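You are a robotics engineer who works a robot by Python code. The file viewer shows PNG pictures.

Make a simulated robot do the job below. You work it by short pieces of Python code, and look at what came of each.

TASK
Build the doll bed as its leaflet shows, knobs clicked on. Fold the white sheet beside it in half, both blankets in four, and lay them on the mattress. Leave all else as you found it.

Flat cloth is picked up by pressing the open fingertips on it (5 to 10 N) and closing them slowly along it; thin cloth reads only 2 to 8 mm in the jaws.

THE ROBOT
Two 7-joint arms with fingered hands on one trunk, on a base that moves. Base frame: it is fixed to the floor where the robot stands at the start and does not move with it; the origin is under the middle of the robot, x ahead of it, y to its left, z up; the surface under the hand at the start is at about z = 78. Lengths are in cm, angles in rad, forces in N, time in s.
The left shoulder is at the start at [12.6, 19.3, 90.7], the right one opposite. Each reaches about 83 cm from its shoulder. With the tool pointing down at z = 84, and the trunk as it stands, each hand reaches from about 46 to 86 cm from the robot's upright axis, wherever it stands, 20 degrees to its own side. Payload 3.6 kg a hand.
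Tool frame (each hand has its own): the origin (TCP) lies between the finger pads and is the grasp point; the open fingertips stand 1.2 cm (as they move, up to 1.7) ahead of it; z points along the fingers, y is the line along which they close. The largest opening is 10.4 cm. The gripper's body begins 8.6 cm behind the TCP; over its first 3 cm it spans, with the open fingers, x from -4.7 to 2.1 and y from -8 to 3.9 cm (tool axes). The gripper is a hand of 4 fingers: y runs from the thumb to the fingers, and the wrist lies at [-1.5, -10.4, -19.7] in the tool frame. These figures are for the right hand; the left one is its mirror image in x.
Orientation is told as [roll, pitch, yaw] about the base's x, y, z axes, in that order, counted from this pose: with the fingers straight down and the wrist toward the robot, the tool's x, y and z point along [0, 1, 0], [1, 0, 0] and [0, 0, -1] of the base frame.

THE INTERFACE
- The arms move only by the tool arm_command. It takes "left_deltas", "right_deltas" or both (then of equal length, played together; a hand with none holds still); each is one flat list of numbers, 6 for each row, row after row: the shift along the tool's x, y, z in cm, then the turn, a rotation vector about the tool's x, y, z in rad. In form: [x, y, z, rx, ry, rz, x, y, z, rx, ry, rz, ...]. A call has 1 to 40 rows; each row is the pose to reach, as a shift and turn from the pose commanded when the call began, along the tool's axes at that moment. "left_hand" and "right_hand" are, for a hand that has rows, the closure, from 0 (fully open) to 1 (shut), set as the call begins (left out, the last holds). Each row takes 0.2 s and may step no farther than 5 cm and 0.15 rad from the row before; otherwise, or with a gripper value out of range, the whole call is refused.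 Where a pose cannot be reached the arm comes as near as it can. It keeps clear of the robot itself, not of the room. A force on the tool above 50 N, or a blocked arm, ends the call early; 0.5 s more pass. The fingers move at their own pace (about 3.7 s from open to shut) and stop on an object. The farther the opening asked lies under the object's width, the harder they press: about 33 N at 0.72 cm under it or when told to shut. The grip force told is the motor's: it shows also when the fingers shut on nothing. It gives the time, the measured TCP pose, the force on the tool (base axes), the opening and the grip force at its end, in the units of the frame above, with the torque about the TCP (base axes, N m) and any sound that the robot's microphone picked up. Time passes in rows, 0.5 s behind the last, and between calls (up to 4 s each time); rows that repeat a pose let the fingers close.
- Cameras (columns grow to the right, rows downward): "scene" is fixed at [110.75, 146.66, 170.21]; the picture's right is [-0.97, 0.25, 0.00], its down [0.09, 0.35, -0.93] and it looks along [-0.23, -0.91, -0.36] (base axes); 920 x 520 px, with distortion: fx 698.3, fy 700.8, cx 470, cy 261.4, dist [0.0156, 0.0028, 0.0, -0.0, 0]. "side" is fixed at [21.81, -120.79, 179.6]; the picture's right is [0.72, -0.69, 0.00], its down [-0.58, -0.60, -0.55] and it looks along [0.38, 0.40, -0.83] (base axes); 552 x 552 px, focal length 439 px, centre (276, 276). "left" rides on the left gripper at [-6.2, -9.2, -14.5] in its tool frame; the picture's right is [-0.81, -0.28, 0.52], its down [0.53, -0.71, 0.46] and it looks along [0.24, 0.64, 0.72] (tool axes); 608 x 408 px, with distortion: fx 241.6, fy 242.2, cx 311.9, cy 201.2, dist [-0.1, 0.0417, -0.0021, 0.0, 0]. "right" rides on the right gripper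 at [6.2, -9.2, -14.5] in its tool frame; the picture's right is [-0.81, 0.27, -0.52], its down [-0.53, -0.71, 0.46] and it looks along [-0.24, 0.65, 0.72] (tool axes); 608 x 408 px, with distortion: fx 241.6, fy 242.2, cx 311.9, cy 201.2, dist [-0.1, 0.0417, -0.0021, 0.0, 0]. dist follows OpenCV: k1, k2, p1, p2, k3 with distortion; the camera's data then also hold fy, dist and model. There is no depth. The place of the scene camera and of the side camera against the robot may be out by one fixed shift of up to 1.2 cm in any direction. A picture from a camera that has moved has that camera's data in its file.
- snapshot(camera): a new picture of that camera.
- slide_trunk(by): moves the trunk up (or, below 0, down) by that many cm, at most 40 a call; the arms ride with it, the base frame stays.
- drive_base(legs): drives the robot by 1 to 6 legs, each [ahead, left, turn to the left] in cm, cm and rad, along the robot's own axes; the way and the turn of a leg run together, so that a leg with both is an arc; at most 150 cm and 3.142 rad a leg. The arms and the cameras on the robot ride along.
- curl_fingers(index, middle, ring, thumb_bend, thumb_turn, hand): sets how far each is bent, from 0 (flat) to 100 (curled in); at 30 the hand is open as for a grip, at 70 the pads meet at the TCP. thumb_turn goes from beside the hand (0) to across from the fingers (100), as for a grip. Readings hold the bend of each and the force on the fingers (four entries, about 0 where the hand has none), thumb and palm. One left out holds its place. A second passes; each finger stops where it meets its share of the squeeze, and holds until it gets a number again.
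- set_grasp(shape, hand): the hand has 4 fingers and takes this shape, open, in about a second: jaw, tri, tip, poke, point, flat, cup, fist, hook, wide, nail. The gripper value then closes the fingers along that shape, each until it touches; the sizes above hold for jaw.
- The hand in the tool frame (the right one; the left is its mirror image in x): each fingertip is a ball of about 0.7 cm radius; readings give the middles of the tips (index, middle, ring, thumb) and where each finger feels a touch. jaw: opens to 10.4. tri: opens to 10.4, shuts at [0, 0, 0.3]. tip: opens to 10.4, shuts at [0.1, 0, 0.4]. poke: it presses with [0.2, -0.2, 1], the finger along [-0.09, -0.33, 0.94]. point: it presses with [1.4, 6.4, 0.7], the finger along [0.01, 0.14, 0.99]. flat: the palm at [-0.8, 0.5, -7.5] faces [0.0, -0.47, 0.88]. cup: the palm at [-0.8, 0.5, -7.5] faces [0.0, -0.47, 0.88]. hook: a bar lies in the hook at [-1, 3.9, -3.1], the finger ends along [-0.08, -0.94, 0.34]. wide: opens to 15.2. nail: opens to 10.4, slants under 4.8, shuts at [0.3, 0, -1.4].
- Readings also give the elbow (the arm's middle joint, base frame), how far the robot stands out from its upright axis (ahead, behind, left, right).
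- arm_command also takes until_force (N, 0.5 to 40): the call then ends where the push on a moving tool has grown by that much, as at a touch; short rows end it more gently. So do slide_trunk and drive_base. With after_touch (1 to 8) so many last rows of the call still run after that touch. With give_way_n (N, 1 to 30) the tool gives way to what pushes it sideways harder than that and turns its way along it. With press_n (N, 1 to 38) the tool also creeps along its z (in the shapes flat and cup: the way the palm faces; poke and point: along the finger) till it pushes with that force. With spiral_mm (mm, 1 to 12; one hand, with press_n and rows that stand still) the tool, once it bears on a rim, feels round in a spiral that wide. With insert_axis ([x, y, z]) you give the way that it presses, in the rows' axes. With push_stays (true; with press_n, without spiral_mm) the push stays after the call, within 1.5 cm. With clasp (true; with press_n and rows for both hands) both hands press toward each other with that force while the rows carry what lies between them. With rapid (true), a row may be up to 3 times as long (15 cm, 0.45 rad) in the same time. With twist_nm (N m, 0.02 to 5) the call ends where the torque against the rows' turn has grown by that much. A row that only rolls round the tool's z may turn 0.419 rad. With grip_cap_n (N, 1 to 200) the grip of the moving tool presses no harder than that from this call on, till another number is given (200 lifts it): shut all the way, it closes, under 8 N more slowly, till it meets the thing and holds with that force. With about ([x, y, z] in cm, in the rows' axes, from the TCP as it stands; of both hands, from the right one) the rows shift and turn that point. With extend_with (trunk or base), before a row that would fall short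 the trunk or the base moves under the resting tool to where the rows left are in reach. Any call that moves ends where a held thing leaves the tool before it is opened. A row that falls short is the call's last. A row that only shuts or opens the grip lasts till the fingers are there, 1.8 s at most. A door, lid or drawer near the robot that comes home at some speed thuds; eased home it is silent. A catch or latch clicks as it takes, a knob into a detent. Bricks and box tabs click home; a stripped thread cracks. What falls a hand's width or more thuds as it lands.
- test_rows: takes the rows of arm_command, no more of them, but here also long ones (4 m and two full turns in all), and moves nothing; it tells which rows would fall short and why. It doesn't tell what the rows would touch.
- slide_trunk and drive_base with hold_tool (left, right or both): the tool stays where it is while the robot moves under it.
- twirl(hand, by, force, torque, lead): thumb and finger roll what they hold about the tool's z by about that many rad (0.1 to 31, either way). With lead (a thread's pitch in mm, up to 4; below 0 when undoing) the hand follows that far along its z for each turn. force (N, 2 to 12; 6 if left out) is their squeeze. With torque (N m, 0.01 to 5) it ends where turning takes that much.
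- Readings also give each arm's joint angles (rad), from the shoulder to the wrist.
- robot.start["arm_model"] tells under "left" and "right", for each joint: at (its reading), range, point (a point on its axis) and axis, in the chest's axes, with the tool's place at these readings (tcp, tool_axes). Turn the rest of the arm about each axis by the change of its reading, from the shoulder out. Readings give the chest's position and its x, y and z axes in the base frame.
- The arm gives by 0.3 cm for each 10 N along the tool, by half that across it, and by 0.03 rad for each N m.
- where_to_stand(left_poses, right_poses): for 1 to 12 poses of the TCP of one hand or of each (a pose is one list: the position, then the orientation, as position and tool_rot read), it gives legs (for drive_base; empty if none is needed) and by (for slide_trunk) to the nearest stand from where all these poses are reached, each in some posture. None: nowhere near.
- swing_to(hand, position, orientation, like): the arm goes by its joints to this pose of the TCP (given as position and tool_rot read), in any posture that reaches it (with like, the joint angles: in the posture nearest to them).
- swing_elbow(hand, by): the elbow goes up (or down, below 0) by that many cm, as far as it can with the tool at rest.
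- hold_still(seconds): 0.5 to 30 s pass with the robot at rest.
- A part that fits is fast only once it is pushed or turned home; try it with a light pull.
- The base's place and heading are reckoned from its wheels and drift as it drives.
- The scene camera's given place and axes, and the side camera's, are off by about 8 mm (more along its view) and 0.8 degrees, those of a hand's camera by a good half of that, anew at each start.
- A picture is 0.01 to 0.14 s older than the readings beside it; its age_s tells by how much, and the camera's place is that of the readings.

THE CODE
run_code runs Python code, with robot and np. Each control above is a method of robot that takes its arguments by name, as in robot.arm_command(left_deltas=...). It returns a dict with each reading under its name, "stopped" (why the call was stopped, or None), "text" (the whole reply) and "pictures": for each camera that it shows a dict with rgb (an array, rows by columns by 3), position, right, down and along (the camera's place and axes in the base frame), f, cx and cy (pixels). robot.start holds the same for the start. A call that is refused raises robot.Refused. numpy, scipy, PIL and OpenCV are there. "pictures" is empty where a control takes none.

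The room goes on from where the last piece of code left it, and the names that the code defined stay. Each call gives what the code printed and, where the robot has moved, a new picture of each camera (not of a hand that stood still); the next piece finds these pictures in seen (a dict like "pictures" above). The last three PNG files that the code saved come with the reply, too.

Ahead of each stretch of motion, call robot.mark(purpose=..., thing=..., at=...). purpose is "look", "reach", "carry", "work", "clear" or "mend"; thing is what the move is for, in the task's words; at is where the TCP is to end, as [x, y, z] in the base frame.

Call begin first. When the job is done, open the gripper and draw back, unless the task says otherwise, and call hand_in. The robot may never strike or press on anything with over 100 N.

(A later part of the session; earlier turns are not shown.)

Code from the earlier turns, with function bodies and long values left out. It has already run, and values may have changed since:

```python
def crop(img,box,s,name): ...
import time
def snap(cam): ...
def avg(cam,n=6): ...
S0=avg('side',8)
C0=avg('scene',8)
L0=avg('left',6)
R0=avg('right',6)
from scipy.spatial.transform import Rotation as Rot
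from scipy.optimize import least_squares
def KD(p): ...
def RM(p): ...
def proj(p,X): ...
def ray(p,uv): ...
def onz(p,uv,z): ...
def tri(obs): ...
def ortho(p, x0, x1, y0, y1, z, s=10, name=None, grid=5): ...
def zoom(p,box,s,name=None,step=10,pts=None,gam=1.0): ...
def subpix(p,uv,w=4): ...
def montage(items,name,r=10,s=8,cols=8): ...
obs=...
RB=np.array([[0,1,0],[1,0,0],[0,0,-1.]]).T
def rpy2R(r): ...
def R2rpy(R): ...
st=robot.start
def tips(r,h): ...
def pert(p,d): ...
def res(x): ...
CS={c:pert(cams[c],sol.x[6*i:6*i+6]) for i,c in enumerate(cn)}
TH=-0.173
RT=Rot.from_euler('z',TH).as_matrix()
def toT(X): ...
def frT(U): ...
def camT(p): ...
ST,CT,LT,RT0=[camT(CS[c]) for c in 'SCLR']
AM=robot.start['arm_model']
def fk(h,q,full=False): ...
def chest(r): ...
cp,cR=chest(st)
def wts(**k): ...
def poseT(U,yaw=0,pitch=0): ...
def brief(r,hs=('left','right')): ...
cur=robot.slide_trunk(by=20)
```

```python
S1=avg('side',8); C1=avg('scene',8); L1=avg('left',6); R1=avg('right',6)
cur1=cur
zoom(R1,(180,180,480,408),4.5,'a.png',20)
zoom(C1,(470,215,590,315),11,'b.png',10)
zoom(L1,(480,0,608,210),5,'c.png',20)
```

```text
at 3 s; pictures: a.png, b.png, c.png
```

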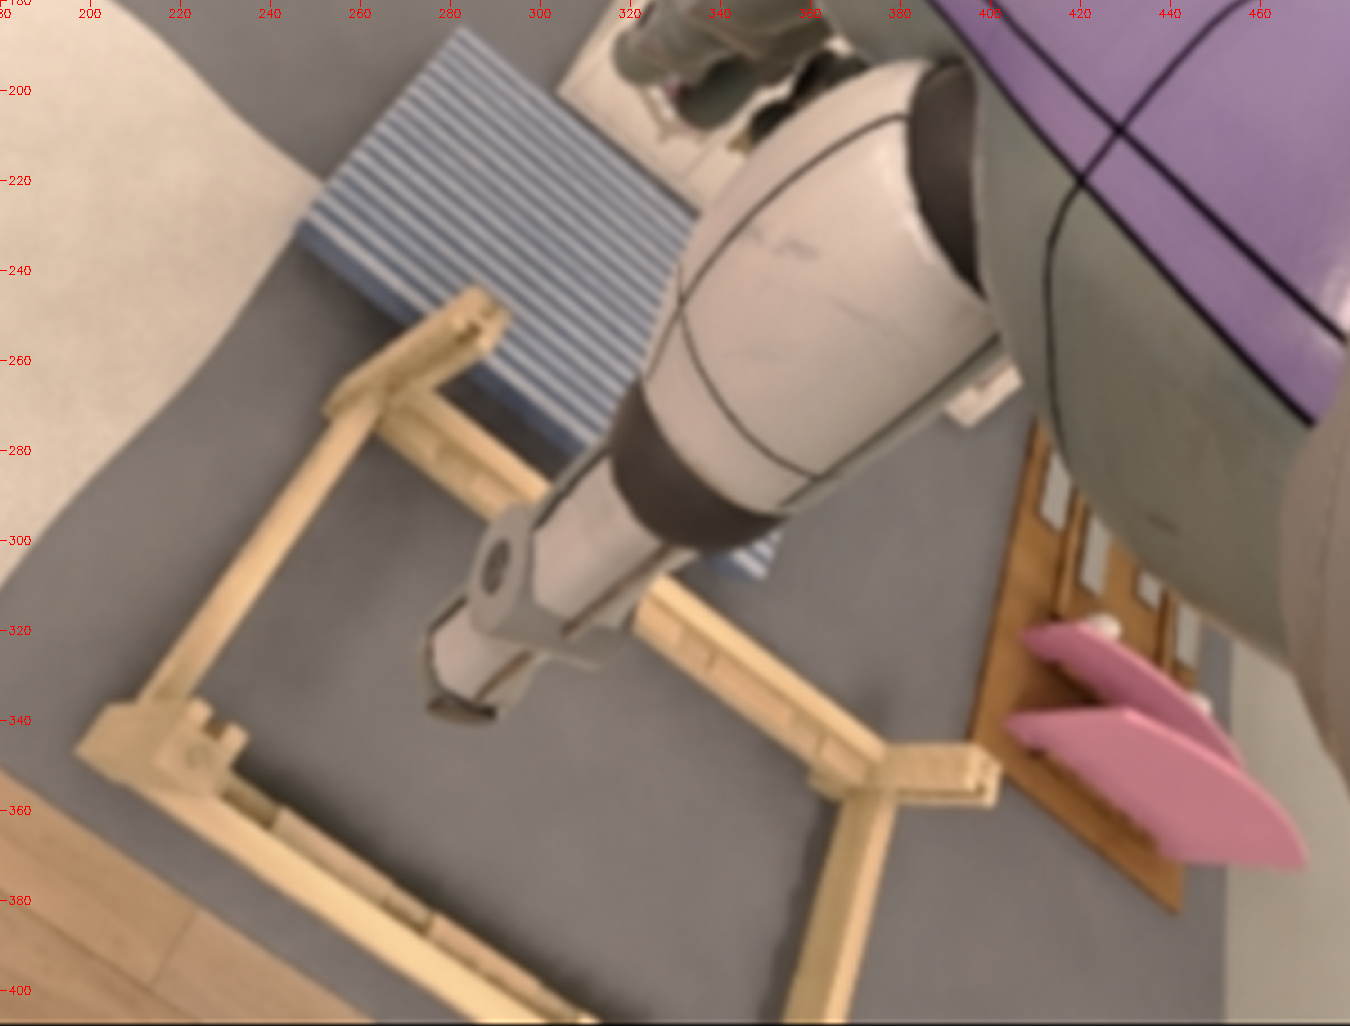

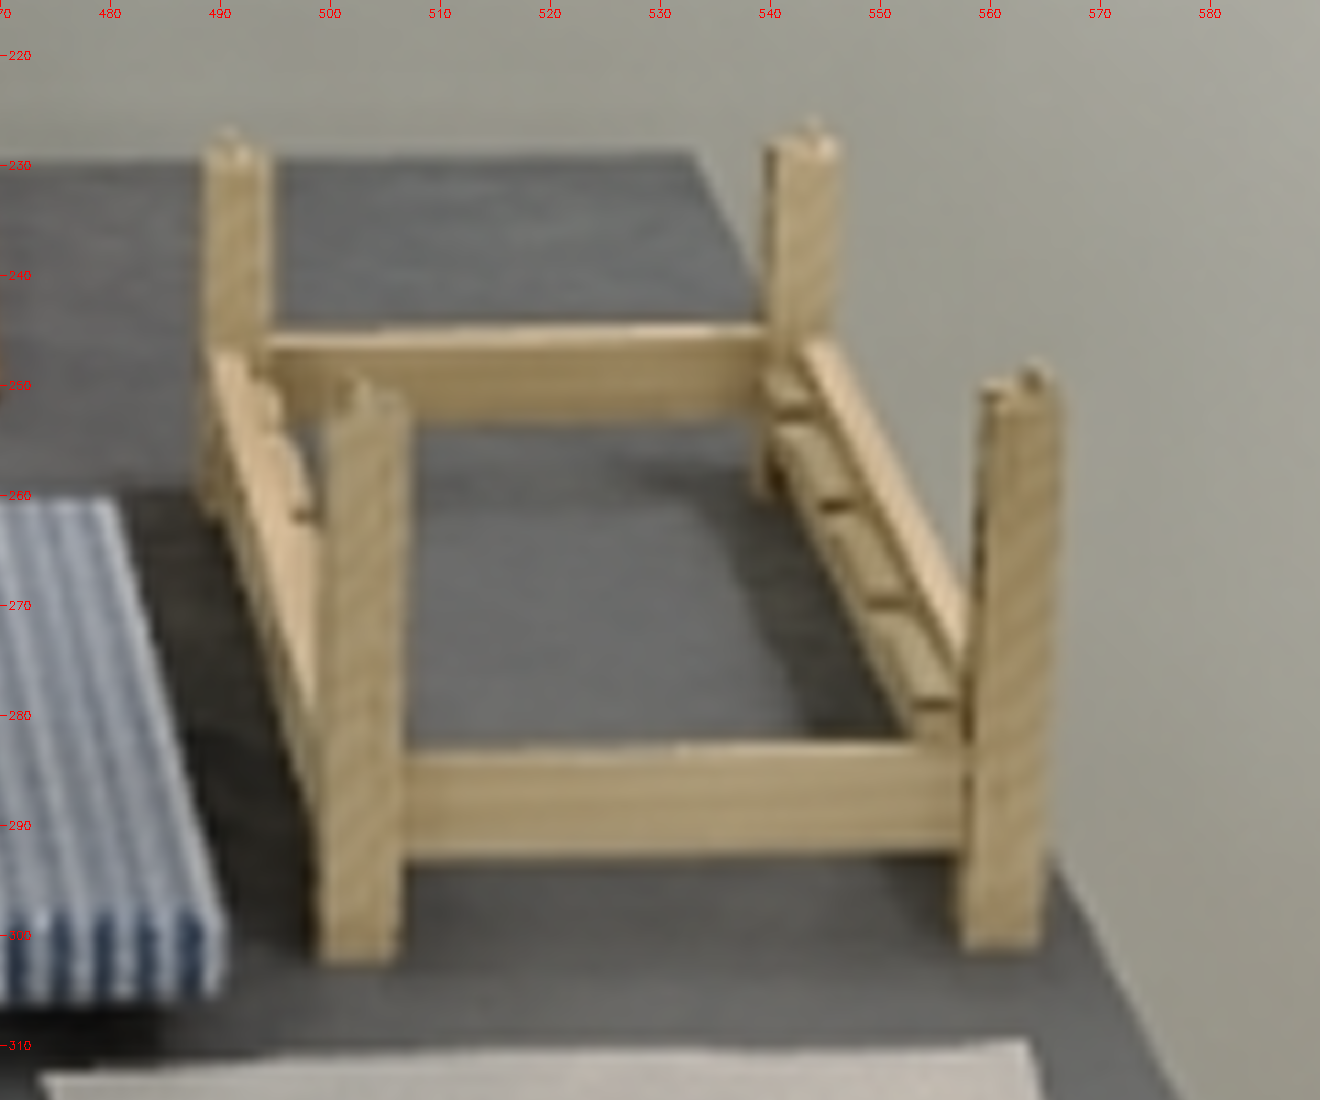

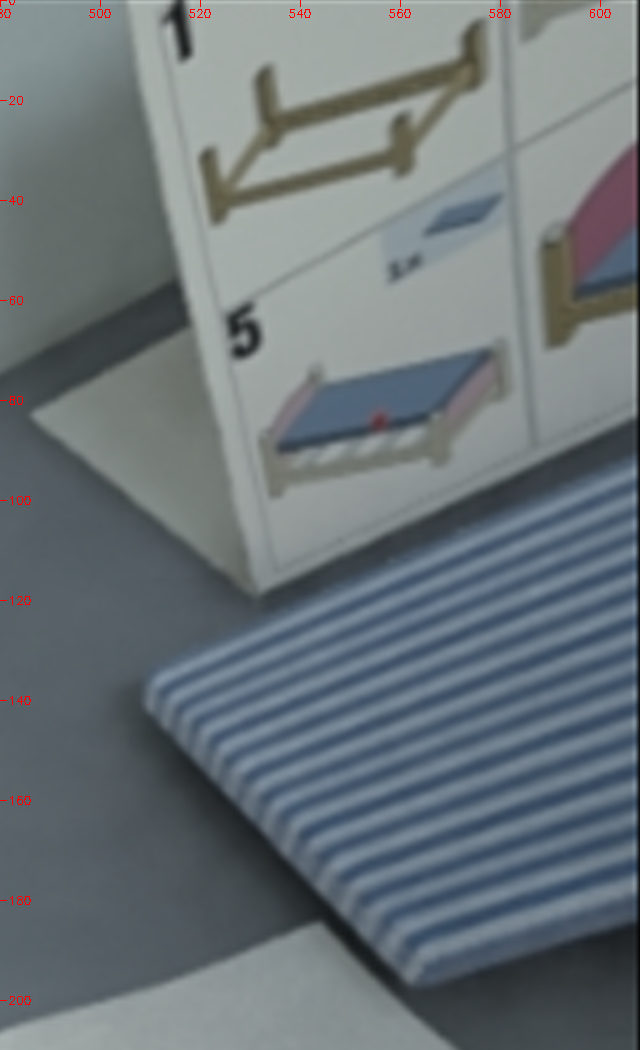

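```python
def pertc(p,d):
    # d in camera axes
    q=dict(p); M0=RM(p); M=Rot.from_rotvec(d[3:6]).as_matrix().T@M0
    q['position']=np.array(p['position'])+M0.T@d[:3]; q['right'],q['down'],q['along']=M; return q
def shiftcam(p,b,c0):
    # true = Rz(b[2]) about c0 + shift  (base drift)
    if b is None: return p
    q=dict(p); Rz=Rot.from_euler('z',b[2]).as_matrix()
    q['position']=Rz@(np.array(p['position'])-c0)+c0+np.array([b[0],b[1],0])
    for k in('right','down','along'): q[k]=Rz@np.array(p[k])
    return q
V={'S':('S',camT(S1),0),'C':('C',camT(C1),0),'L':('L',camT(L0),0),'R':('R',camT(R0),0),'L1':('L',camT(L1),0),'R1':('R',camT(R1),0)}
O={n:dict(o) for n,o in obs.items()}
O['pBL']['L1']=(323.5,265); O['pBR']['L1']=(412,244.2); O['pFR']['L1']=(443,361); O['wBL']['L1']=(422.5,233.5); O['wFL']['L1']=(478.5,360.5); O['wBR']['L1']=(544,184.3)
O['pBL']['R1']=(77,74); O['pBR']['R1']=(151.5,148); O['pFR']['R1']=(14.5,204); O['wBL']['R1']=(169.5,155); O['wFL']['R1']=(46.5,230); O['wFR']['R1']=(176,317); O['tBL']['R1']=(182.5,31.5)
O['pFR']['S']=(63,201); O['wFL']['S']=(69.5,215.5)
O['lBL']['L1']=(531.5,119.5); O['lBL']['R1']=(304,200.3)
O['lBR']={'S':(357.3,325.3),'R1':(395,275)}
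O['yFR']['R1']=(442.5,383.3)
O['sFL']={'S':(91.2,264.6),'C':(564.3,248),'R':(283,352),'R1':(224,348.5)}
O['sBL']={'S':(168,227.8),'C':(502.8,249.4),'R1':(289,247.5)}
O['sFR']={'S':(165.8,403.6),'C':(543.9,226)}
O['sBR']={'S':(249,352.7),'C':(490.8,227),'R1':(401.5,351)}
O['mBL']={'S':(232,203.5),'C':(432,299.5),'L1':(510.5,135.5),'R1':(282.5,185.5),'R':(319.5,142.5)}
O['mFL']={'S':(179.3,229.5),'C':(490,298),'L1':(562,194),'R1':(246.5,229),'R':(279.5,188)}
O['mBR']={'S':(301,283),'C':(430.5,261.3)}
O['mFR']={'S':(243.5,318),'C':(480.3,260.3),'R1':(350,308.5)}
O['hTL']={'S':(320,377.5),'C':(462.2,224),'R1':(431,337.3)}
O['hTR']={'S':(374.3,452.5),'R1':(470,373)}
O['fTL']={'S':(341.7,369),'C':(445,232),'R1':(419.5,317.8)}
def items_of(ns):
    return [(n+' '+c,V[c][1],uv) for n in ns for c,uv in O[n].items() if (c in('L1','R1') or n not in obs or (n,c) in(('pFR','S'),('wFL','S')))]
montage(items_of(O),'a.png',cols=9)
```

```text
at 3 s; pictures: a.png
```

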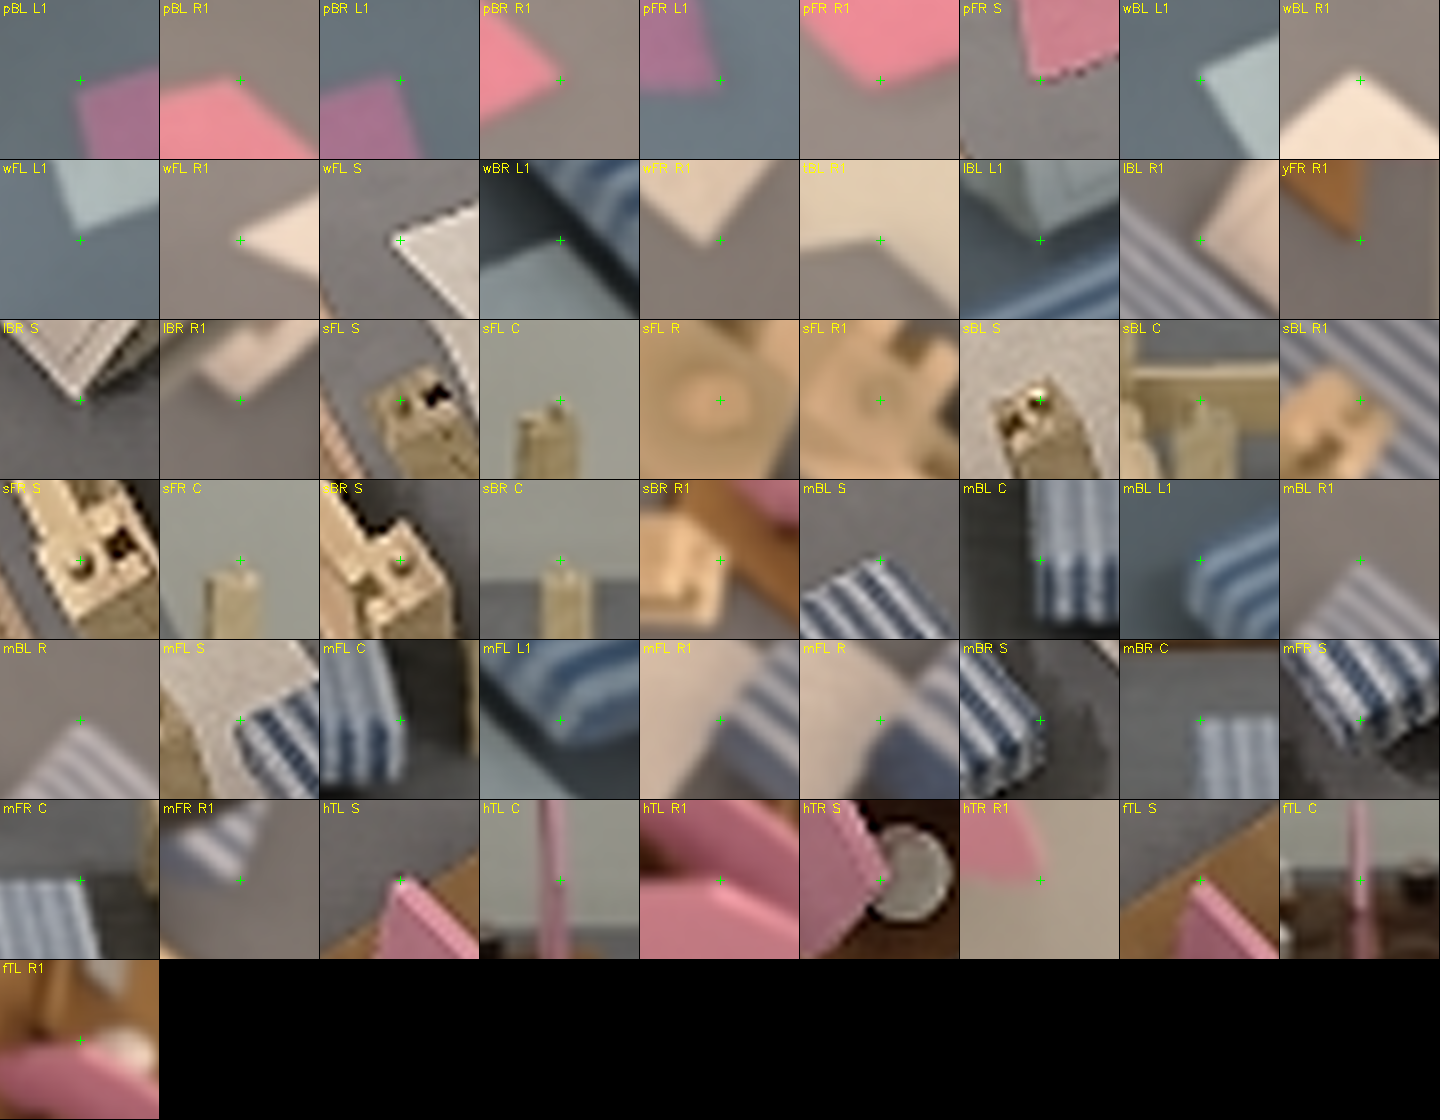

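```python
def adj(n,c,dx,dy): O[n][c]=(O[n][c][0]+dx/8,O[n][c][1]+dy/8)
adj('pBL','L1',-5,11);adj('pBL','R1',-5,-4);adj('pBR','L1',-3,-8);adj('pBR','R1',2,-2);adj('pFR','L1',-3,13);adj('pFR','R1',-8,14);adj('pFR','S',-7,3);adj('wBL','L1',-3,-9);adj('wBL','R1',-4,-13)
adj('wFL','L1',-2,-6);adj('wFL','R1',-7,-3);adj('wFL','S',-10,-1);adj('wBR','L1',0,-2);adj('wFR','R1',-13,8);adj('tBL','R1',-3,-2);adj('lBL','L1',0,-2);adj('yFR','R1',-1,1);adj('lBR','R1',-2,3);adj('lBR','S',-2,0)
adj('sFL','R',-4,0);adj('sFL','R1',2,0);adj('sBL','R1',-2,6);adj('sBR','R1',-4,3);adj('sFL','C',-2,1)
adj('mBL','R1',0,-3);adj('mBL','R',0,-3);adj('mFL','R1',0,0);adj('mFR','R1',-2,2);adj('hTL','C',-5,0);adj('hTL','S',2,2);adj('fTL','S',0,3);adj('fTL','R1',2,5);adj('hTR','R1',3,3);adj('mFL','S',-2,2)
SIG={}
for n in O:
    if n[0] in 'mhf': SIG[n]=0.9
    if n[0]=='s': SIG[n]=0.6
cn=['S','C','L','R']
STANDS={}   # id -> centre (T)
def BA(V,O,flat=flat,tab=tab,extra=None,x0=None,verbose=True,zt_prior=(78,0.5)):
    ns=[n for n in O if len(O[n])>=2 or n in flat or n in tab]
    sids=sorted(STANDS); nb=25+3*len(sids)
    def camsof(x):
        out={}
        for k,(c,p,sid) in V.items():
            i=cn.index(c); q=pertc(p,x[6*i:6*i+6])
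            if sid in sids and c in 'LR':
                j=sids.index(sid); q=shiftcam(q,x[25+3*j:28+3*j],STANDS[sid])
            out[k]=q
        return out
    xi=np.r_[np.zeros(24),78,np.zeros(3*len(sids))]
    if x0 is not None: xi[:len(x0)]=x0
    cs=camsof(xi)
    X0=np.array([tri([(cs[c],uv) for c,uv in O[n].items()])[0] if len(O[n])>1 else onz(cs[list(O[n])[0]],[list(O[n].values())[0]],77.8)[0] for n in ns])
    byv={k:([i for i,n in enumerate(ns) if k in O[n]]) for k in V}
    uvs={k:np.array([O[ns[i]][k] for i in ix]).reshape(-1,2) for k,ix in byv.items()}
    sg={k:np.array([SIG.get(ns[i],0.4) for i in ix]) for k,ix in byv.items()}
    def res(x):
        cs=camsof(x); X=x[nb:].reshape(-1,3); r=[]
        for i,c in enumerate(cn):
            s=(0.5,0.008) if c in 'SC' else (0.28,0.0046)
            r+=list(x[6*i:6*i+3]/s[0])+list(x[6*i+3:6*i+6]/s[1])
        r.append((x[24]-zt_prior[0])/zt_prior[1])
        for j in range(len(sids)): r+=list(x[25+3*j:28+3*j]/[3,3,0.05])
        for k,ix in byv.items():
            if ix: r+=list(((proj(cs[k],X[ix])-uvs[k])/sg[k][:,None]).ravel())
        for n,Xi in zip(ns,X):
            if n in flat: r.append((Xi[2]-x[24]-0.2)/0.1)
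            if n in tab: r.append((Xi[2]-x[24])/0.03)
        if extra: r+=list(extra(dict(zip(ns,X)),x,cs))
        return np.array(r)
    s=least_squares(res,np.r_[xi,X0.ravel()],loss='soft_l1',f_scale=2.0,x_scale='jac')
    cs=camsof(s.x); X=dict(zip(ns,s.x[nb:].reshape(-1,3)))
    print('cost %.1f ztable %.2f'%(s.cost,s.x[24]))
    for i,c in enumerate(cn): print(c,s.x[6*i:6*i+3],np.degrees(s.x[6*i+3:6*i+6]))
    for j,sid in enumerate(sids): print('stand',sid,s.x[25+3*j:27+3*j],'%.4f'%s.x[27+3*j])
    if verbose:
        for n in ns:
            e={c:np.round(proj(cs[c],X[n])[0]-uv,1) for c,uv in O[n].items()}
            print(n,X[n],{c:v for c,v in e.items() if np.abs(v).max()>0.8})
    return s.x[:nb],cs,X
XC,CV,PT=BA(V,O)
```

```text
cost 48.2 ztable 77.39
S [-0.44  1.02  0.16] [-0.44 -0.1   0.12]
C [-0.02  0.51 -0.16] [ 0.35  0.01 -0.18]
L [-0.01 -0.45 -0.09] [-0.32  0.04 -0.29]
R [-0.01 -0.16 -0.21] [-0.18 -0.02 -0.15]
pFL [41.1  25.21 77.66] {}
pBL [67.32 22.77 77.66] {}
pBR [65.02 -3.19 77.66] {}
pFR [38.88 -0.59 77.65] {}
wBL [66.92 -6.74 77.62] {}
wFL [38.44 -7.02 77.57] {}
wBR [ 67.64 -35.02  77.59] {}
wFR [ 39.16 -35.24  77.58] {}
tFL [35.47 30.97 77.38] {}
tBL [109.23  30.75  77.39] {}
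tBR [ 109.32 -119.56   77.39] {}
lTL [100.1  -42.35 104.2 ] {}
lTR [101.81 -84.3  104.  ] {'C': array([-0.9, -0.5])}
lBL [ 85.21 -42.77  77.86] {}
yFL [ 64.69 -91.18  77.99] {}
yFR [  64.34 -113.31   78.06] {}
lBR [ 86.89 -84.88  77.72] {}
sFL [ 38.12 -43.4   95.17] {}
sBL [ 57.85 -43.41  95.19] {}
sFR [ 37.89 -80.76  90.72] {}
sBR [ 57.67 -80.81  90.7 ] {}
mBL [ 80.25 -34.6   82.43] {'C': array([1.3, 0.4])}
mFL [ 62.64 -34.47  81.79] {'C': array([-0.1,  2.4]), 'L1': array([ 1.3, -0.3]), 'R1': array([-0.5, -1.3])}
mBR [ 80.57 -68.67  82.44] {}
mFR [ 62.84 -68.93  82.28] {}
hTL [ 67.79 -93.27  88.31] {}
hTR [  67.19 -111.29   88.38] {}
fTL [ 74.16 -93.32  84.15] {'C': array([0.1, 2.2]), 'R1': array([1.3, 0.4])}
at 3 s; pictures: none, as the robot has not moved
```

```python
zoom(C1,(590,335,720,395),8,'a.png',10)
zoom(S1,(400,360,552,552),5,'b.png',10)
ortho(CV['S'],30,125,-145,-90,0,10,'c.png')
SG={'left':1,'right':-1}
def Rax(a,t): return Rot.from_rotvec(np.array(a,float)*t).as_matrix()
GEO={}
for h in SG:
    P,Rt,pts,axs=fk(h,np.zeros(7),True)
    U_,_,V_=np.linalg.svd(Rt); Rt=U_@V_
    S=np.array([2,19.255*SG[h],0]); W=np.array([2,19.255*SG[h],-60.005])
    GEO[h]=dict(S=S,e=np.array([2.91,0,-31.205]),f=np.array([-2.91,0,-28.8]),R0=Rt,wt=Rt.T@(W-P),rng=np.array(AM[h]['range']))
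    print(GEO[h]['wt'])
def wrap(a): return (a+np.pi)%(2*np.pi)-np.pi
def ik_all(h,P,R,n=72):
    # P,R in chest frame -> list of (q, elbow)
    g=GEO[h]; s=SG[h]; W=P+R@g['wt']; d=W-g['S']; D=np.linalg.norm(d)
    le,lf=np.linalg.norm(g['e']),np.linalg.norm(g['f'])
    c=(D*D-le*le-lf*lf)/(2*le*lf)
    if c>1 or c<-1: return np.zeros((0,7)),np.zeros((0,3))
    q4=np.arccos(c)+np.arctan2(2.91,31.205)+np.arctan2(2.91,28.8)
    R4=Rax([0,-1,0],q4); w0=g['e']+R4@g['f']
    Ra=Rot.align_vectors([d/D],[w0/D])[0].as_matrix()
    Rs=Rot.from_rotvec(np.outer(np.linspace(0,2*np.pi,n,endpoint=False),d/D)).as_matrix()@Ra
    import warnings
    with warnings.catch_warnings():
        warnings.simplefilter('ignore')
        a=Rot.from_matrix(Rs).as_euler('YXZ'); 
        Rw=np.transpose(Rs@R4,(0,2,1))@R@g['R0'].T
        b=Rot.from_matrix(Rw).as_euler('ZYZ')
    E=g['S']+Rs@g['e']; Q=[];EE=[]
    for A in (a,np.c_[a[:,0]+np.pi,np.pi-a[:,1],a[:,2]+np.pi]):
        for B in (b,np.c_[b[:,0]+np.pi,-b[:,1],b[:,2]+np.pi]):
            q=wrap(np.c_[-A[:,0],s*A[:,1],s*A[:,2],np.full(n,q4),s*B[:,0],-B[:,1],s*B[:,2]])
            ok=np.all((q>=g['rng'][:,0])&(q<=g['rng'][:,1]),1); Q.append(q[ok]); EE.append(E[ok])
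    return np.vstack(Q),np.vstack(EE)
for h in SG:
    q0=np.array(cur[h+'_joint angles']); P,R=fk(h,q0); Q,E=ik_all(h,P,R,360)
    i=np.argmin(np.abs(Q-q0).max(1)); print(len(Q),Q[i],q0)
```

```text
[  1.5  -10.42 -19.72]
[ -1.5  -10.45 -19.72]
64 [ 2.67  0.   -1.07  1.25  1.29 -2.    1.16] [ 2.67  0.   -1.06  1.25  1.28 -2.01  1.16]
169 [ 1.    2.55 -0.43  1.65 -0.48  1.08  2.79] [ 0.99  2.56 -0.43  1.65 -0.47  1.08  2.79]
at 3 s; pictures: a.png, b.png, c.png
```

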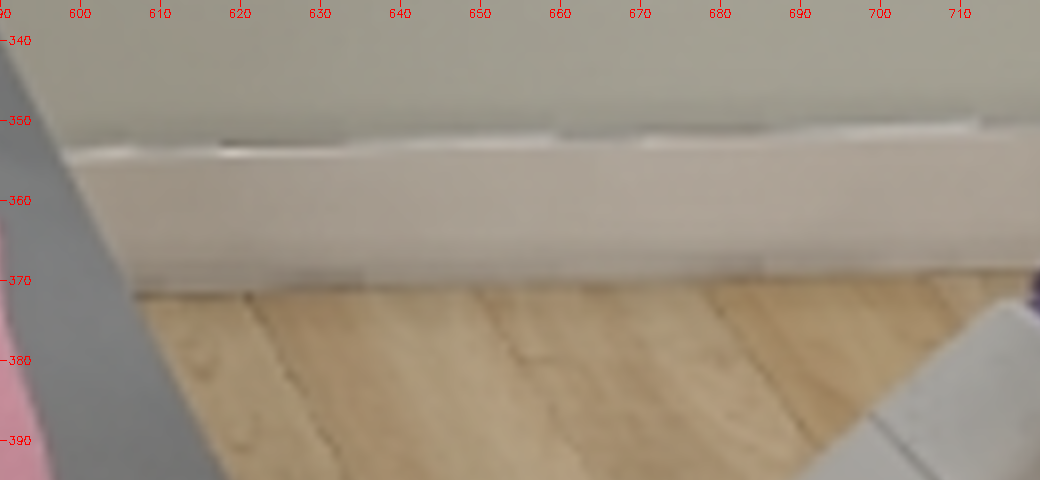

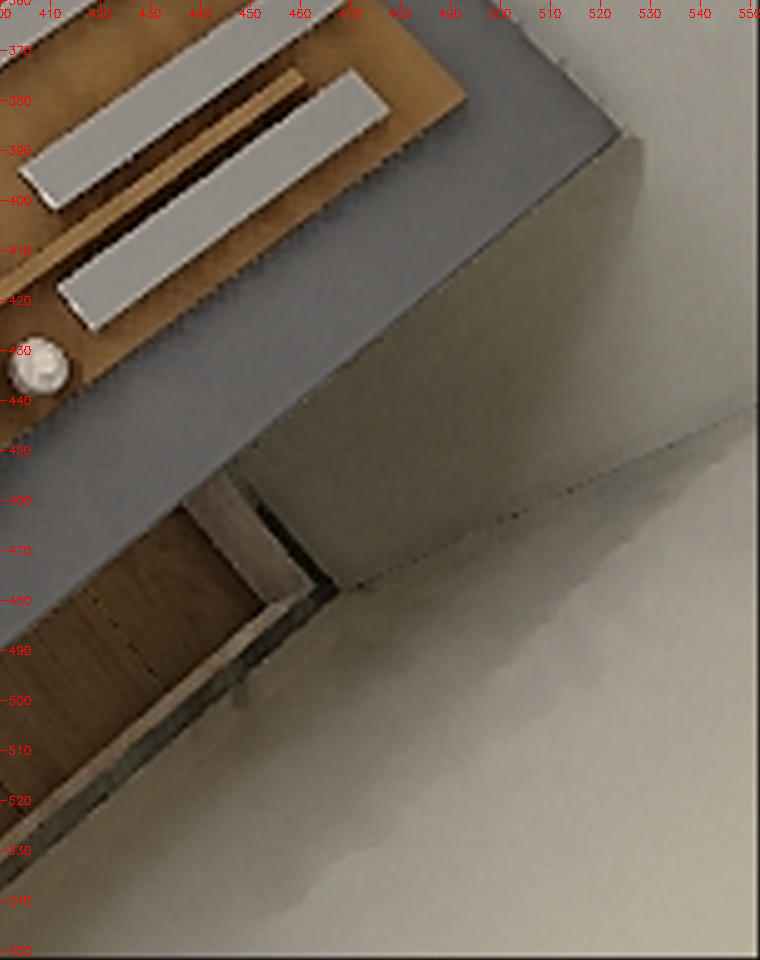

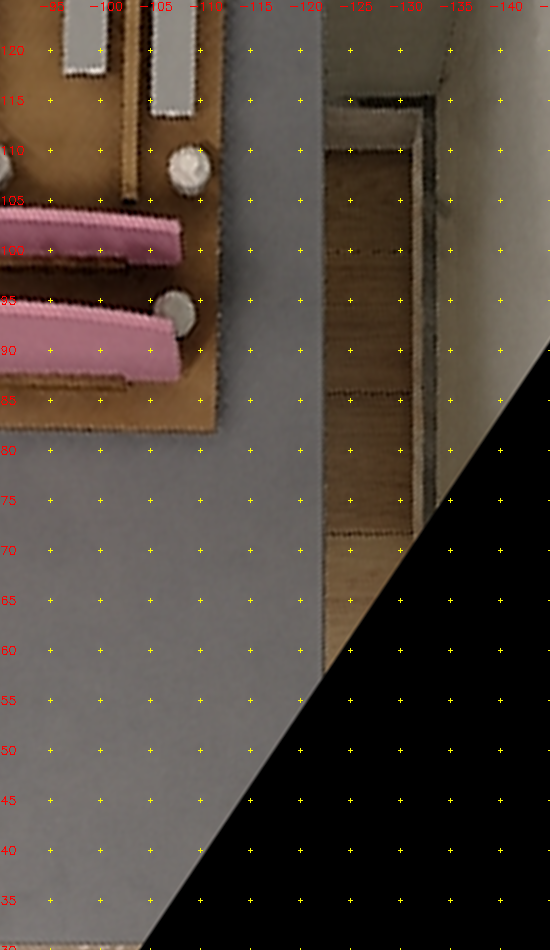

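```python
cp,cR=chest(cur)
Cb=dict(CV['C']); 
for k in('position','right','down','along'): Cb[k]=frT(Cb[k])
for nm,uv,y in [('head top front',(667,106),7),('head top back',(700,100),7),('head bot back',(722,205),7),('head bot front',(690,195),7),('chest front',(712,290),0),('belly',(727,340),0),('knee',(643,440),-11),('knee',(683,490),11),('thigh',(722,372),-11),('hip back',(832,385),11),('back',(833,330),0)]:
    d=ray(Cb,[uv])[0]; o=Cb['position']; X=o+d*(y-o[1])/d[1]; print(nm,X,cR.T@(X-cp))
def chest_of(stand):
    u,v,hd,t=stand
    x=np.interp(t,[-14.2,0,20,39.4],[13.5,11.16,6.33,0.]); bow=np.interp(t,[-14.2,0,20,39.4],[0.85,0.748,0.56,0.15])
    Rz=Rax([0,0,1],hd); return np.array([u,v,0])+Rz@np.array([x,0,92.04+t]),Rz@Rax([0,1,0],bow)
def Rtool(yaw=0,lean=0,roll=0):
    # T frame; lean>0: fingers point away from the robot (+u); roll about u
    return Rax([1,0,0],roll)@Rax([0,1,0],-lean)@Rax([0,0,1],yaw)@RB
def boxd(X,lo,hi):
    d=np.maximum(np.maximum(lo-X,X-hi),0); return np.linalg.norm(d,axis=-1)
SELF=[(np.array([-11,-14,-32.]),np.array([11,14,6.])),(np.array([-6,-8,12.]),np.array([10,8,44.]))]
ROOM=dict(table=([35.4,-119.6,65],[109.3,31,77.4]),wall=([-200,-200,0],[200,-132.5,300]),back=([111.3,-200,0],[200,200,300]),
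  hb=([66.8,-111.4,77],[68.2,-93,92]),fb=([73.3,-111.4,77],[74.7,-93,87]),
  pFL=([37,-44.7,77],[39.7,-42.1,95.3]),pBL=([56,-44.7,77],[58.8,-42.1,95.3]),pFR=([37,-82,77],[39.7,-79.5,90.8]),pBR=([56,-82,77],[58.8,-79.5,90.8]),
  bed=([37,-82,77],[58.8,-42,85]),mat=([62.5,-69,77],[80.6,-34.4,82.5]),
  l1=([85,-85,77],[103,-42,84]),l2=([89,-85,77],[103,-42,91]),l3=([93,-85,77],[103,-42,98]),l4=([97,-85,77],[103,-42,104.3]))
def arm_clear(h,P,R,E,cp,cR,skip=()):
    # P,R in T; E (n,3) chest frame. returns room and self clearance for each
    W=P+R@GEO[h]['wt']; Ew=cp+E@cR.T; Sw=cp+cR@GEO[h]['S']
    ts=np.linspace(0,1,6)
    fore=Ew[:,None]+(W-Ew)[:,None]*ts[None,:,None]; up=Sw+(Ew-Sw)[:,None]*np.array([.6,.8])[None,:,None]
    hand=np.array([W+(P+R@np.array([-1.2*-SG[h]*1.0,-1,-9])-W)*t for t in(.35,.7)]+[P+R@np.array([-6.2*SG[h],-9.2,-14.5])])
    pts=np.concatenate([fore,up,np.broadcast_to(hand,(len(E),3,3))],1); rad=np.array([6,5.5,6,6.5,5.5,5.5,5.5,5.5,4.5,4,2.5])
    room=np.min([(boxd(pts,np.array(a,float),np.array(b,float))-rad).min(1) for k,(a,b) in ROOM.items() if k not in skip],0)
    pc=(pts-cp)@cR
    slf=np.min([(boxd(pc,a,b)-rad).min(1) for a,b in SELF],0)
    return room,slf
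def score(h,P,R,stand,skip=(),det=False):
    cp,cR=chest_of(stand); P=np.array(P,float)
    Q,E=ik_all(h,cR.T@(P-cp),cR.T@R,36)
    if len(Q)==0: return (-9,None,None) if det else -9
    room,slf=arm_clear(h,P,R,E,cp,cR,skip); rng=GEO[h]['rng']
    mg=np.minimum(Q-rng[:,0],rng[:,1]-Q); mg[:,3]=np.minimum(mg[:,3],Q[:,3]-0.3)
    s=np.minimum(np.minimum(room,slf),mg.min(1)*15); i=np.argmax(s)
    return (s[i],Q[i],(room[i],slf[i],cp+cR@E[i])) if det else s[i]
import itertools
out=[]
t0=time.time()
for u,v,hd,t in itertools.product((20,24,28),(-100,-95,-90,-85,-80),(0,0.25,0.5,0.75),(12,20,28)):
    sd=(u,v,hd,t); best=(-9,0)
    for ln in(0,0.2,0.4):
        R=Rtool(np.pi/2,ln)
        s=min([score('right',p,R,sd) for p in([91,-94.1,78.7],[90,-110.9,78.7],[47,-49.5,83.5],[47,-75,83.5])])
        best=max(best,(s,ln))
    out.append((best,sd))
out.sort(reverse=True); print(time.time()-t0)
for o in out[:15]: print(o)
```

```text
head top front [ 30.96   7.   147.67] [ 1.93  7.   43.29]
head top back [ 23.04   7.   148.7 ] [-5.33  7.   39.95]
head bot back [ 13.94   7.   124.12] [ 0.02  7.   14.29]
head bot front [ 22.72   7.   127.12] [ 5.86  7.   21.5 ]
chest front [ 8.65  0.   98.99] [ 8.89  0.   -9.81]
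belly [ 2.    0.   83.74] [ 11.36   0.   -26.26]
knee [ 17.52 -11.    47.13] [ 43.96 -11.   -49.03]
knee [17.   11.   46.17] [ 44.03  11.   -50.12]
thigh [ -6.04 -11.    66.82] [ 13.53 -11.   -44.86]
hip back [-24.19  11.    72.6 ] [ -4.91  11.   -49.61]
back [-31.55   0.    82.82] [-16.58   0.   -44.86]
1.7588529586791992
((np.float64(3.6072426902067374), 0), (20, -100, 0.75, 28))
((np.float64(3.523642137839673), 0), (24, -100, 0.75, 28))
((np.float64(3.117647286808929), 0), (28, -100, 0.75, 28))
((np.float64(2.4658219333639995), 0.2), (20, -95, 0.5, 28))
((np.float64(2.4626962453328702), 0), (24, -95, 0.5, 28))
((np.float64(1.7406313802188365), 0), (28, -95, 0.5, 28))
((np.float64(1.4845149806288105), 0.2), (20, -90, 0.5, 28))
((np.float64(1.465037777407281), 0), (20, -95, 0.5, 20))
((np.float64(1.4416944755071692), 0), (24, -90, 0.5, 28))
((np.float64(1.341667892040126), 0.2), (20, -95, 0.75, 28))
((np.float64(1.3018851143850552), 0), (24, -95, 0.75, 28))
((np.float64(1.2911563647554547), 0.4), (28, -95, 0.75, 28))
((np.float64(1.1169915969007538), 0), (20, -100, 0.75, 20))
((np.float64(1.0377431103855592), 0), (20, -100, 0.5, 12))
((np.float64(0.9590540959148028), 0), (20, -100, 0.5, 20))
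at 3 s; pictures: none, as the robot has not moved
```

```python
def body_clear(stand):
    u,v,hd,t=stand; k=np.interp(t,[0,20,39.4],[1.15,1,0.15]); Rz=Rax([0,0,1],hd); dz=t-20
    B=[]
    for s in(1,-1):
        B+=[([-19*k,12*s,72.6+dz*.9],7.5),([-10*k,11*s,63+dz*.6],5.5),([11*k,11*s,47+dz*.15],6.5),([0,11*s,55+dz*.4],5.5),([12,11*s,3],5),([0,11*s,20],5)]
    B+=[([-15*k,0,85+dz*.9],16.5)]
    X=np.array([np.array([u,v,0])+Rz@np.array(b[0]) for b in B]); r=np.array([b[1] for b in B])
    obst=[ROOM['table'],([-200,-200,0],[200,-131,300]),([37,-118,0],[44,-111,70])]
    return [ (boxd(X,np.array(a,float),np.array(b,float))-r).min() for a,b in obst]
def task_scores(u,v,hd,ts=(14,20,26,32)):
    S={}
    def bt(p,Rs,skip=()):
        return max((round(float(score('right',p,R,(u,v,hd,t),skip)),1),t,i) for t in ts for i,R in enumerate(Rs))
    R90=[Rtool(np.pi/2)]
    for i,p in enumerate(([91,-94.1,78.7],[90,-110.9,78.7],[47,-49.5,83.5],[47,-75,83.5])): S['sl%d'%i]=bt(p,R90)
    S['hb']=bt([67.5,-102,89.5],[Rtool(0)]); S['fb']=bt([74,-102,84.5],[Rtool(0)])
    S['hbp']=bt([48,-43.4,96],R90); S['hbp2']=bt([48,-43.4,106],R90); S['fbp']=bt([48,-80.8,91],R90); S['fbp2']=bt([48,-80.8,97],R90)
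    Ry=[Rtool(y) for y in(0,0.6,1.2,1.8,2.4)]
    for i,p in enumerate(([103,-101.5,79.3],[79,-100.5,79.3],[79,-111.6,79.3],[70.6,-111,79.3],[38,-43.4,96.3],[57.8,-43.4,96.3],[38,-80.8,91.8],[57.8,-80.8,91.8])): S['k%d'%i]=bt(p,Ry,('hb','fb') if i<4 else ())
    return S
out=[]; t0=time.time()
for u,v,hd in itertools.product((17,20,23),(-103,-99,-95,-91),(0.4,0.6,0.8,1.0)):
    S=task_scores(u,v,hd); b=np.min([body_clear((u,v,hd,t)) for t in(20,30)],0)
    out.append((min(min(s[0] for s in S.values()),b.min()),(u,v,hd),b,S))
out.sort(key=lambda o:-o[0]); print(time.time()-t0)
for o in out[:8]: print(o)
```

```text
8.720474243164062
(0.9, (17, -95, 0.6), array([8.09, 7.87, 7.06]), {'sl0': (7.1, 14, 0), 'sl1': (5.6, 14, 0), 'sl2': (4.6, 26, 0), 'sl3': (5.1, 32, 0), 'hb': (3.1, 32, 0), 'fb': (1.1, 32, 0), 'hbp': (2.6, 26, 0), 'hbp2': (2.0, 32, 0), 'fbp': (2.1, 32, 0), 'fbp2': (0.9, 32, 0), 'k0': (7.8, 14, 0), 'k1': (9.0, 32, 2), 'k2': (7.7, 32, 1), 'k3': (6.2, 20, 3), 'k4': (1.4, 26, 3), 'k5': (2.4, 14, 2), 'k6': (2.7, 32, 4), 'k7': (9.5, 32, 4)})
(0.4, (17, -99, 0.8), array([6.6 , 2.51, 5.24]), {'sl0': (8.0, 14, 0), 'sl1': (5.6, 20, 0), 'sl2': (5.9, 26, 0), 'sl3': (5.1, 32, 0), 'hb': (2.0, 32, 0), 'fb': (1.1, 32, 0), 'hbp': (4.2, 14, 0), 'hbp2': (3.4, 32, 0), 'fbp': (1.6, 32, 0), 'fbp2': (0.4, 32, 0), 'k0': (7.8, 14, 0), 'k1': (8.7, 26, 4), 'k2': (7.8, 20, 1), 'k3': (7.0, 26, 4), 'k4': (3.1, 26, 3), 'k5': (4.5, 14, 2), 'k6': (3.1, 32, 0), 'k7': (9.5, 32, 4)})
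(np.float64(-1.4902462392569191), (17, -103, 0.8), array([ 6.6 , -1.49,  2.65]), {'sl0': (7.3, 14, 0), 'sl1': (5.6, 20, 0), 'sl2': (4.6, 26, 0), 'sl3': (5.1, 32, 0), 'hb': (2.6, 32, 0), 'fb': (1.1, 32, 0), 'hbp': (2.0, 14, 0), 'hbp2': (-0.9, 20, 0), 'fbp': (3.2, 32, 0), 'fbp2': (2.1, 32, 0), 'k0': (7.8, 14, 0), 'k1': (7.8, 26, 4), 'k2': (7.1, 20, 1), 'k3': (6.4, 20, 4), 'k4': (1.1, 20, 3), 'k5': (1.3, 14, 2), 'k6': (4.3, 32, 4), 'k7': (9.5, 32, 4)})
(np.float64(-1.4902462392569191), (20, -103, 0.8), array([ 4.11, -1.49,  0.27]), {'sl0': (7.6, 20, 0), 'sl1': (5.6, 26, 0), 'sl2': (4.4, 26, 0), 'sl3': (5.1, 32, 0), 'hb': (1.3, 32, 0), 'fb': (1.1, 32, 0), 'hbp': (1.8, 20, 0), 'hbp2': (0.6, 26, 0), 'fbp': (2.4, 32, 0), 'fbp2': (1.2, 32, 0), 'k0': (7.8, 20, 0), 'k1': (8.1, 32, 4), 'k2': (6.6, 26, 1), 'k3': (6.4, 20, 4), 'k4': (0.7, 20, 3), 'k5': (1.9, 14, 2), 'k6': (3.7, 32, 4), 'k7': (9.5, 32, 4)})
(np.float64(-1.4902462392569191), (23, -103, 0.8), array([ 2.01, -1.49, -1.4 ]), {'sl0': (7.9, 26, 0), 'sl1': (5.6, 32, 0), 'sl2': (4.1, 26, 0), 'sl3': (5.1, 32, 0), 'hb': (0.1, 32, 0), 'fb': (1.1, 32, 0), 'hbp': (1.5, 20, 0), 'hbp2': (0.6, 26, 0), 'fbp': (1.7, 32, 0), 'fbp2': (0.5, 32, 0), 'k0': (7.8, 26, 0), 'k1': (6.5, 20, 4), 'k2': (6.5, 26, 4), 'k3': (6.2, 20, 4), 'k4': (0.0, 20, 3), 'k5': (1.9, 14, 2), 'k6': (3.2, 32, 4), 'k7': (9.1, 32, 4)})
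(-9.0, (17, -103, 0.4), array([ 9.84,  2.05, -0.52]), {'sl0': (-9.0, 32, 0), 'sl1': (5.0, 14, 0), 'sl2': (-9.0, 32, 0), 'sl3': (5.1, 32, 0), 'hb': (3.5, 32, 0), 'fb': (1.1, 32, 0), 'hbp': (-9.0, 32, 0), 'hbp2': (-9.0, 32, 0), 'fbp': (7.5, 32, 0), 'fbp2': (6.5, 32, 0), 'k0': (-9.0, 32, 4), 'k1': (6.6, 26, 2), 'k2': (5.6, 26, 3), 'k3': (5.1, 32, 4), 'k4': (-9.0, 32, 4), 'k5': (-9.0, 32, 4), 'k6': (7.5, 32, 4), 'k7': (8.7, 32, 2)})
(-9.0, (17, -103, 0.6), array([ 8.09, -0.13,  0.47]), {'sl0': (6.7, 14, 0), 'sl1': (5.6, 14, 0), 'sl2': (1.7, 20, 0), 'sl3': (5.1, 32, 0), 'hb': (4.0, 32, 0), 'fb': (1.1, 32, 0), 'hbp': (-9.0, 32, 0), 'hbp2': (-9.0, 32, 0), 'fbp': (5.3, 32, 0), 'fbp2': (4.3, 32, 0), 'k0': (6.4, 14, 0), 'k1': (7.8, 32, 3), 'k2': (5.6, 32, 3), 'k3': (5.9, 32, 3), 'k4': (-9.0, 32, 4), 'k5': (-9.0, 32, 4), 'k6': (6.5, 32, 4), 'k7': (9.5, 32, 4)})
(-9.0, (17, -103, 1.0), array([ 5.44, -1.97,  3.87]), {'sl0': (8.9, 20, 0), 'sl1': (5.6, 20, 0), 'sl2': (6.7, 26, 0), 'sl3': (5.1, 32, 0), 'hb': (1.3, 32, 0), 'fb': (1.1, 32, 0), 'hbp': (6.0, 14, 0), 'hbp2': (5.6, 14, 0), 'fbp': (1.2, 32, 0), 'fbp2': (-9.0, 32, 0), 'k0': (7.8, 20, 0), 'k1': (9.6, 20, 4), 'k2': (7.9, 20, 1), 'k3': (8.2, 26, 4), 'k4': (5.0, 14, 3), 'k5': (6.2, 14, 2), 'k6': (3.7, 32, 0), 'k7': (9.5, 32, 4)})
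at 3 s; pictures: none, as the robot has not moved
```

```python
out=[]; t0=time.time()
for u,v,hd in itertools.product((8,11,14,17),(-99,-96,-93,-90),(0.45,0.55,0.65,0.75,0.85)):
    S=task_scores(u,v,hd,ts=(8,14,20,26,32)); b=np.min([body_clear((u,v,hd,t)) for t in(14,30)],0)
    out.append((min(min(s[0] for k,s in S.items() if k!='fb'),b.min()),(u,v,hd),b,S))
out.sort(key=lambda o:-o[0]); print(time.time()-t0)
for o in out[:8]: print(o)
```

```text
15.439566135406494
(2.0, (14, -99, 0.75), array([9.64, 2.19, 7.18]), {'sl0': (5.8, 8, 0), 'sl1': (5.5, 8, 0), 'sl2': (6.0, 8, 0), 'sl3': (5.1, 32, 0), 'hb': (3.8, 32, 0), 'fb': (1.1, 32, 0), 'hbp': (3.5, 14, 0), 'hbp2': (2.5, 20, 0), 'fbp': (3.1, 32, 0), 'fbp2': (2.0, 32, 0), 'k0': (7.4, 8, 0), 'k1': (9.2, 32, 2), 'k2': (7.9, 26, 1), 'k3': (6.7, 20, 4), 'k4': (2.5, 26, 3), 'k5': (3.3, 14, 2), 'k6': (3.8, 32, 4), 'k7': (9.5, 32, 4)})
(1.9, (14, -96, 0.65), array([10.42,  5.93,  8.53]), {'sl0': (5.2, 8, 0), 'sl1': (2.9, 8, 0), 'sl2': (5.3, 8, 0), 'sl3': (5.1, 32, 0), 'hb': (4.3, 32, 0), 'fb': (1.1, 32, 0), 'hbp': (2.9, 26, 0), 'hbp2': (2.3, 32, 0), 'fbp': (3.1, 32, 0), 'fbp2': (1.9, 32, 0), 'k0': (6.1, 8, 0), 'k1': (9.9, 32, 2), 'k2': (8.2, 32, 0), 'k3': (6.5, 20, 4), 'k4': (2.2, 26, 3), 'k5': (2.8, 14, 2), 'k6': (3.6, 32, 4), 'k7': (9.5, 32, 4)})
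(1.0, (14, -99, 0.85), array([8.94, 1.66, 7.7 ]), {'sl0': (6.9, 8, 0), 'sl1': (5.4, 8, 0), 'sl2': (6.7, 26, 0), 'sl3': (5.1, 32, 0), 'hb': (3.1, 32, 0), 'fb': (1.1, 32, 0), 'hbp': (5.6, 8, 0), 'hbp2': (4.7, 20, 0), 'fbp': (2.2, 32, 0), 'fbp2': (1.0, 32, 0), 'k0': (7.8, 8, 0), 'k1': (9.9, 32, 2), 'k2': (8.3, 32, 1), 'k3': (8.2, 26, 4), 'k4': (4.3, 14, 3), 'k5': (5.8, 8, 2), 'k6': (2.8, 32, 4), 'k7': (9.5, 32, 4)})
(0.9, (14, -96, 0.75), array([9.64, 5.19, 9.16]), {'sl0': (6.2, 8, 0), 'sl1': (3.3, 8, 0), 'sl2': (6.7, 8, 0), 'sl3': (5.1, 32, 0), 'hb': (3.6, 32, 0), 'fb': (1.1, 32, 0), 'hbp': (5.0, 8, 0), 'hbp2': (4.3, 20, 0), 'fbp': (2.1, 32, 0), 'fbp2': (0.9, 32, 0), 'k0': (7.5, 8, 0), 'k1': (10.1, 32, 2), 'k2': (8.3, 20, 1), 'k3': (7.6, 26, 4), 'k4': (3.8, 32, 3), 'k5': (5.3, 8, 2), 'k6': (2.6, 32, 4), 'k7': (9.5, 32, 4)})
(0.9, (17, -99, 0.75), array([6.94, 2.19, 4.92]), {'sl0': (7.3, 14, 0), 'sl1': (5.6, 20, 0), 'sl2': (5.6, 8, 0), 'sl3': (5.1, 32, 0), 'hb': (2.4, 32, 0), 'fb': (1.1, 32, 0), 'hbp': (3.2, 14, 0), 'hbp2': (2.5, 32, 0), 'fbp': (2.1, 32, 0), 'fbp2': (0.9, 32, 0), 'k0': (7.8, 14, 0), 'k1': (8.7, 32, 2), 'k2': (7.6, 20, 4), 'k3': (6.7, 26, 4), 'k4': (2.2, 26, 3), 'k5': (3.4, 14, 2), 'k6': (3.0, 32, 4), 'k7': (9.5, 32, 4)})
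(0.8, (17, -96, 0.65), array([7.69, 5.93, 6.56]), {'sl0': (7.0, 14, 0), 'sl1': (5.6, 14, 0), 'sl2': (5.2, 8, 0), 'sl3': (5.1, 32, 0), 'hb': (2.8, 32, 0), 'fb': (1.1, 32, 0), 'hbp': (2.9, 26, 0), 'hbp2': (2.4, 32, 0), 'fbp': (2.0, 32, 0), 'fbp2': (0.8, 32, 0), 'k0': (7.8, 14, 0), 'k1': (9.0, 32, 2), 'k2': (7.4, 32, 1), 'k3': (6.2, 26, 4), 'k4': (1.9, 26, 3), 'k5': (2.8, 14, 2), 'k6': (2.7, 32, 4), 'k7': (9.5, 32, 4)})
(0.8, (17, -90, 0.45), array([ 9.38, 14.06, 10.31]), {'sl0': (5.4, 8, 0), 'sl1': (3.5, 8, 0), 'sl2': (4.4, 26, 0), 'sl3': (5.1, 32, 0), 'hb': (4.0, 32, 0), 'fb': (1.1, 32, 0), 'hbp': (2.3, 26, 0), 'hbp2': (1.9, 32, 0), 'fbp': (2.0, 32, 0), 'fbp2': (0.8, 32, 0), 'k0': (7.6, 8, 0), 'k1': (10.1, 32, 2), 'k2': (8.7, 32, 0), 'k3': (7.3, 32, 1), 'k4': (1.1, 26, 3), 'k5': (2.2, 26, 2), 'k6': (2.2, 32, 4), 'k7': (9.5, 32, 4)})
(0.7, (17, -93, 0.55), array([8.5 , 9.89, 8.37]), {'sl0': (7.0, 14, 0), 'sl1': (5.6, 8, 0), 'sl2': (4.6, 26, 0), 'sl3': (5.1, 32, 0), 'hb': (3.3, 32, 0), 'fb': (1.1, 32, 0), 'hbp': (2.6, 26, 0), 'hbp2': (2.2, 32, 0), 'fbp': (1.9, 32, 0), 'fbp2': (0.7, 32, 0), 'k0': (7.8, 8, 0), 'k1': (9.9, 32, 2), 'k2': (8.2, 32, 1), 'k3': (7.1, 32, 1), 'k4': (1.5, 26, 3), 'k5': (2.4, 26, 2), 'k6': (2.4, 32, 4), 'k7': (9.5, 32, 4)})
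at 3 s; pictures: none, as the robot has not moved
```

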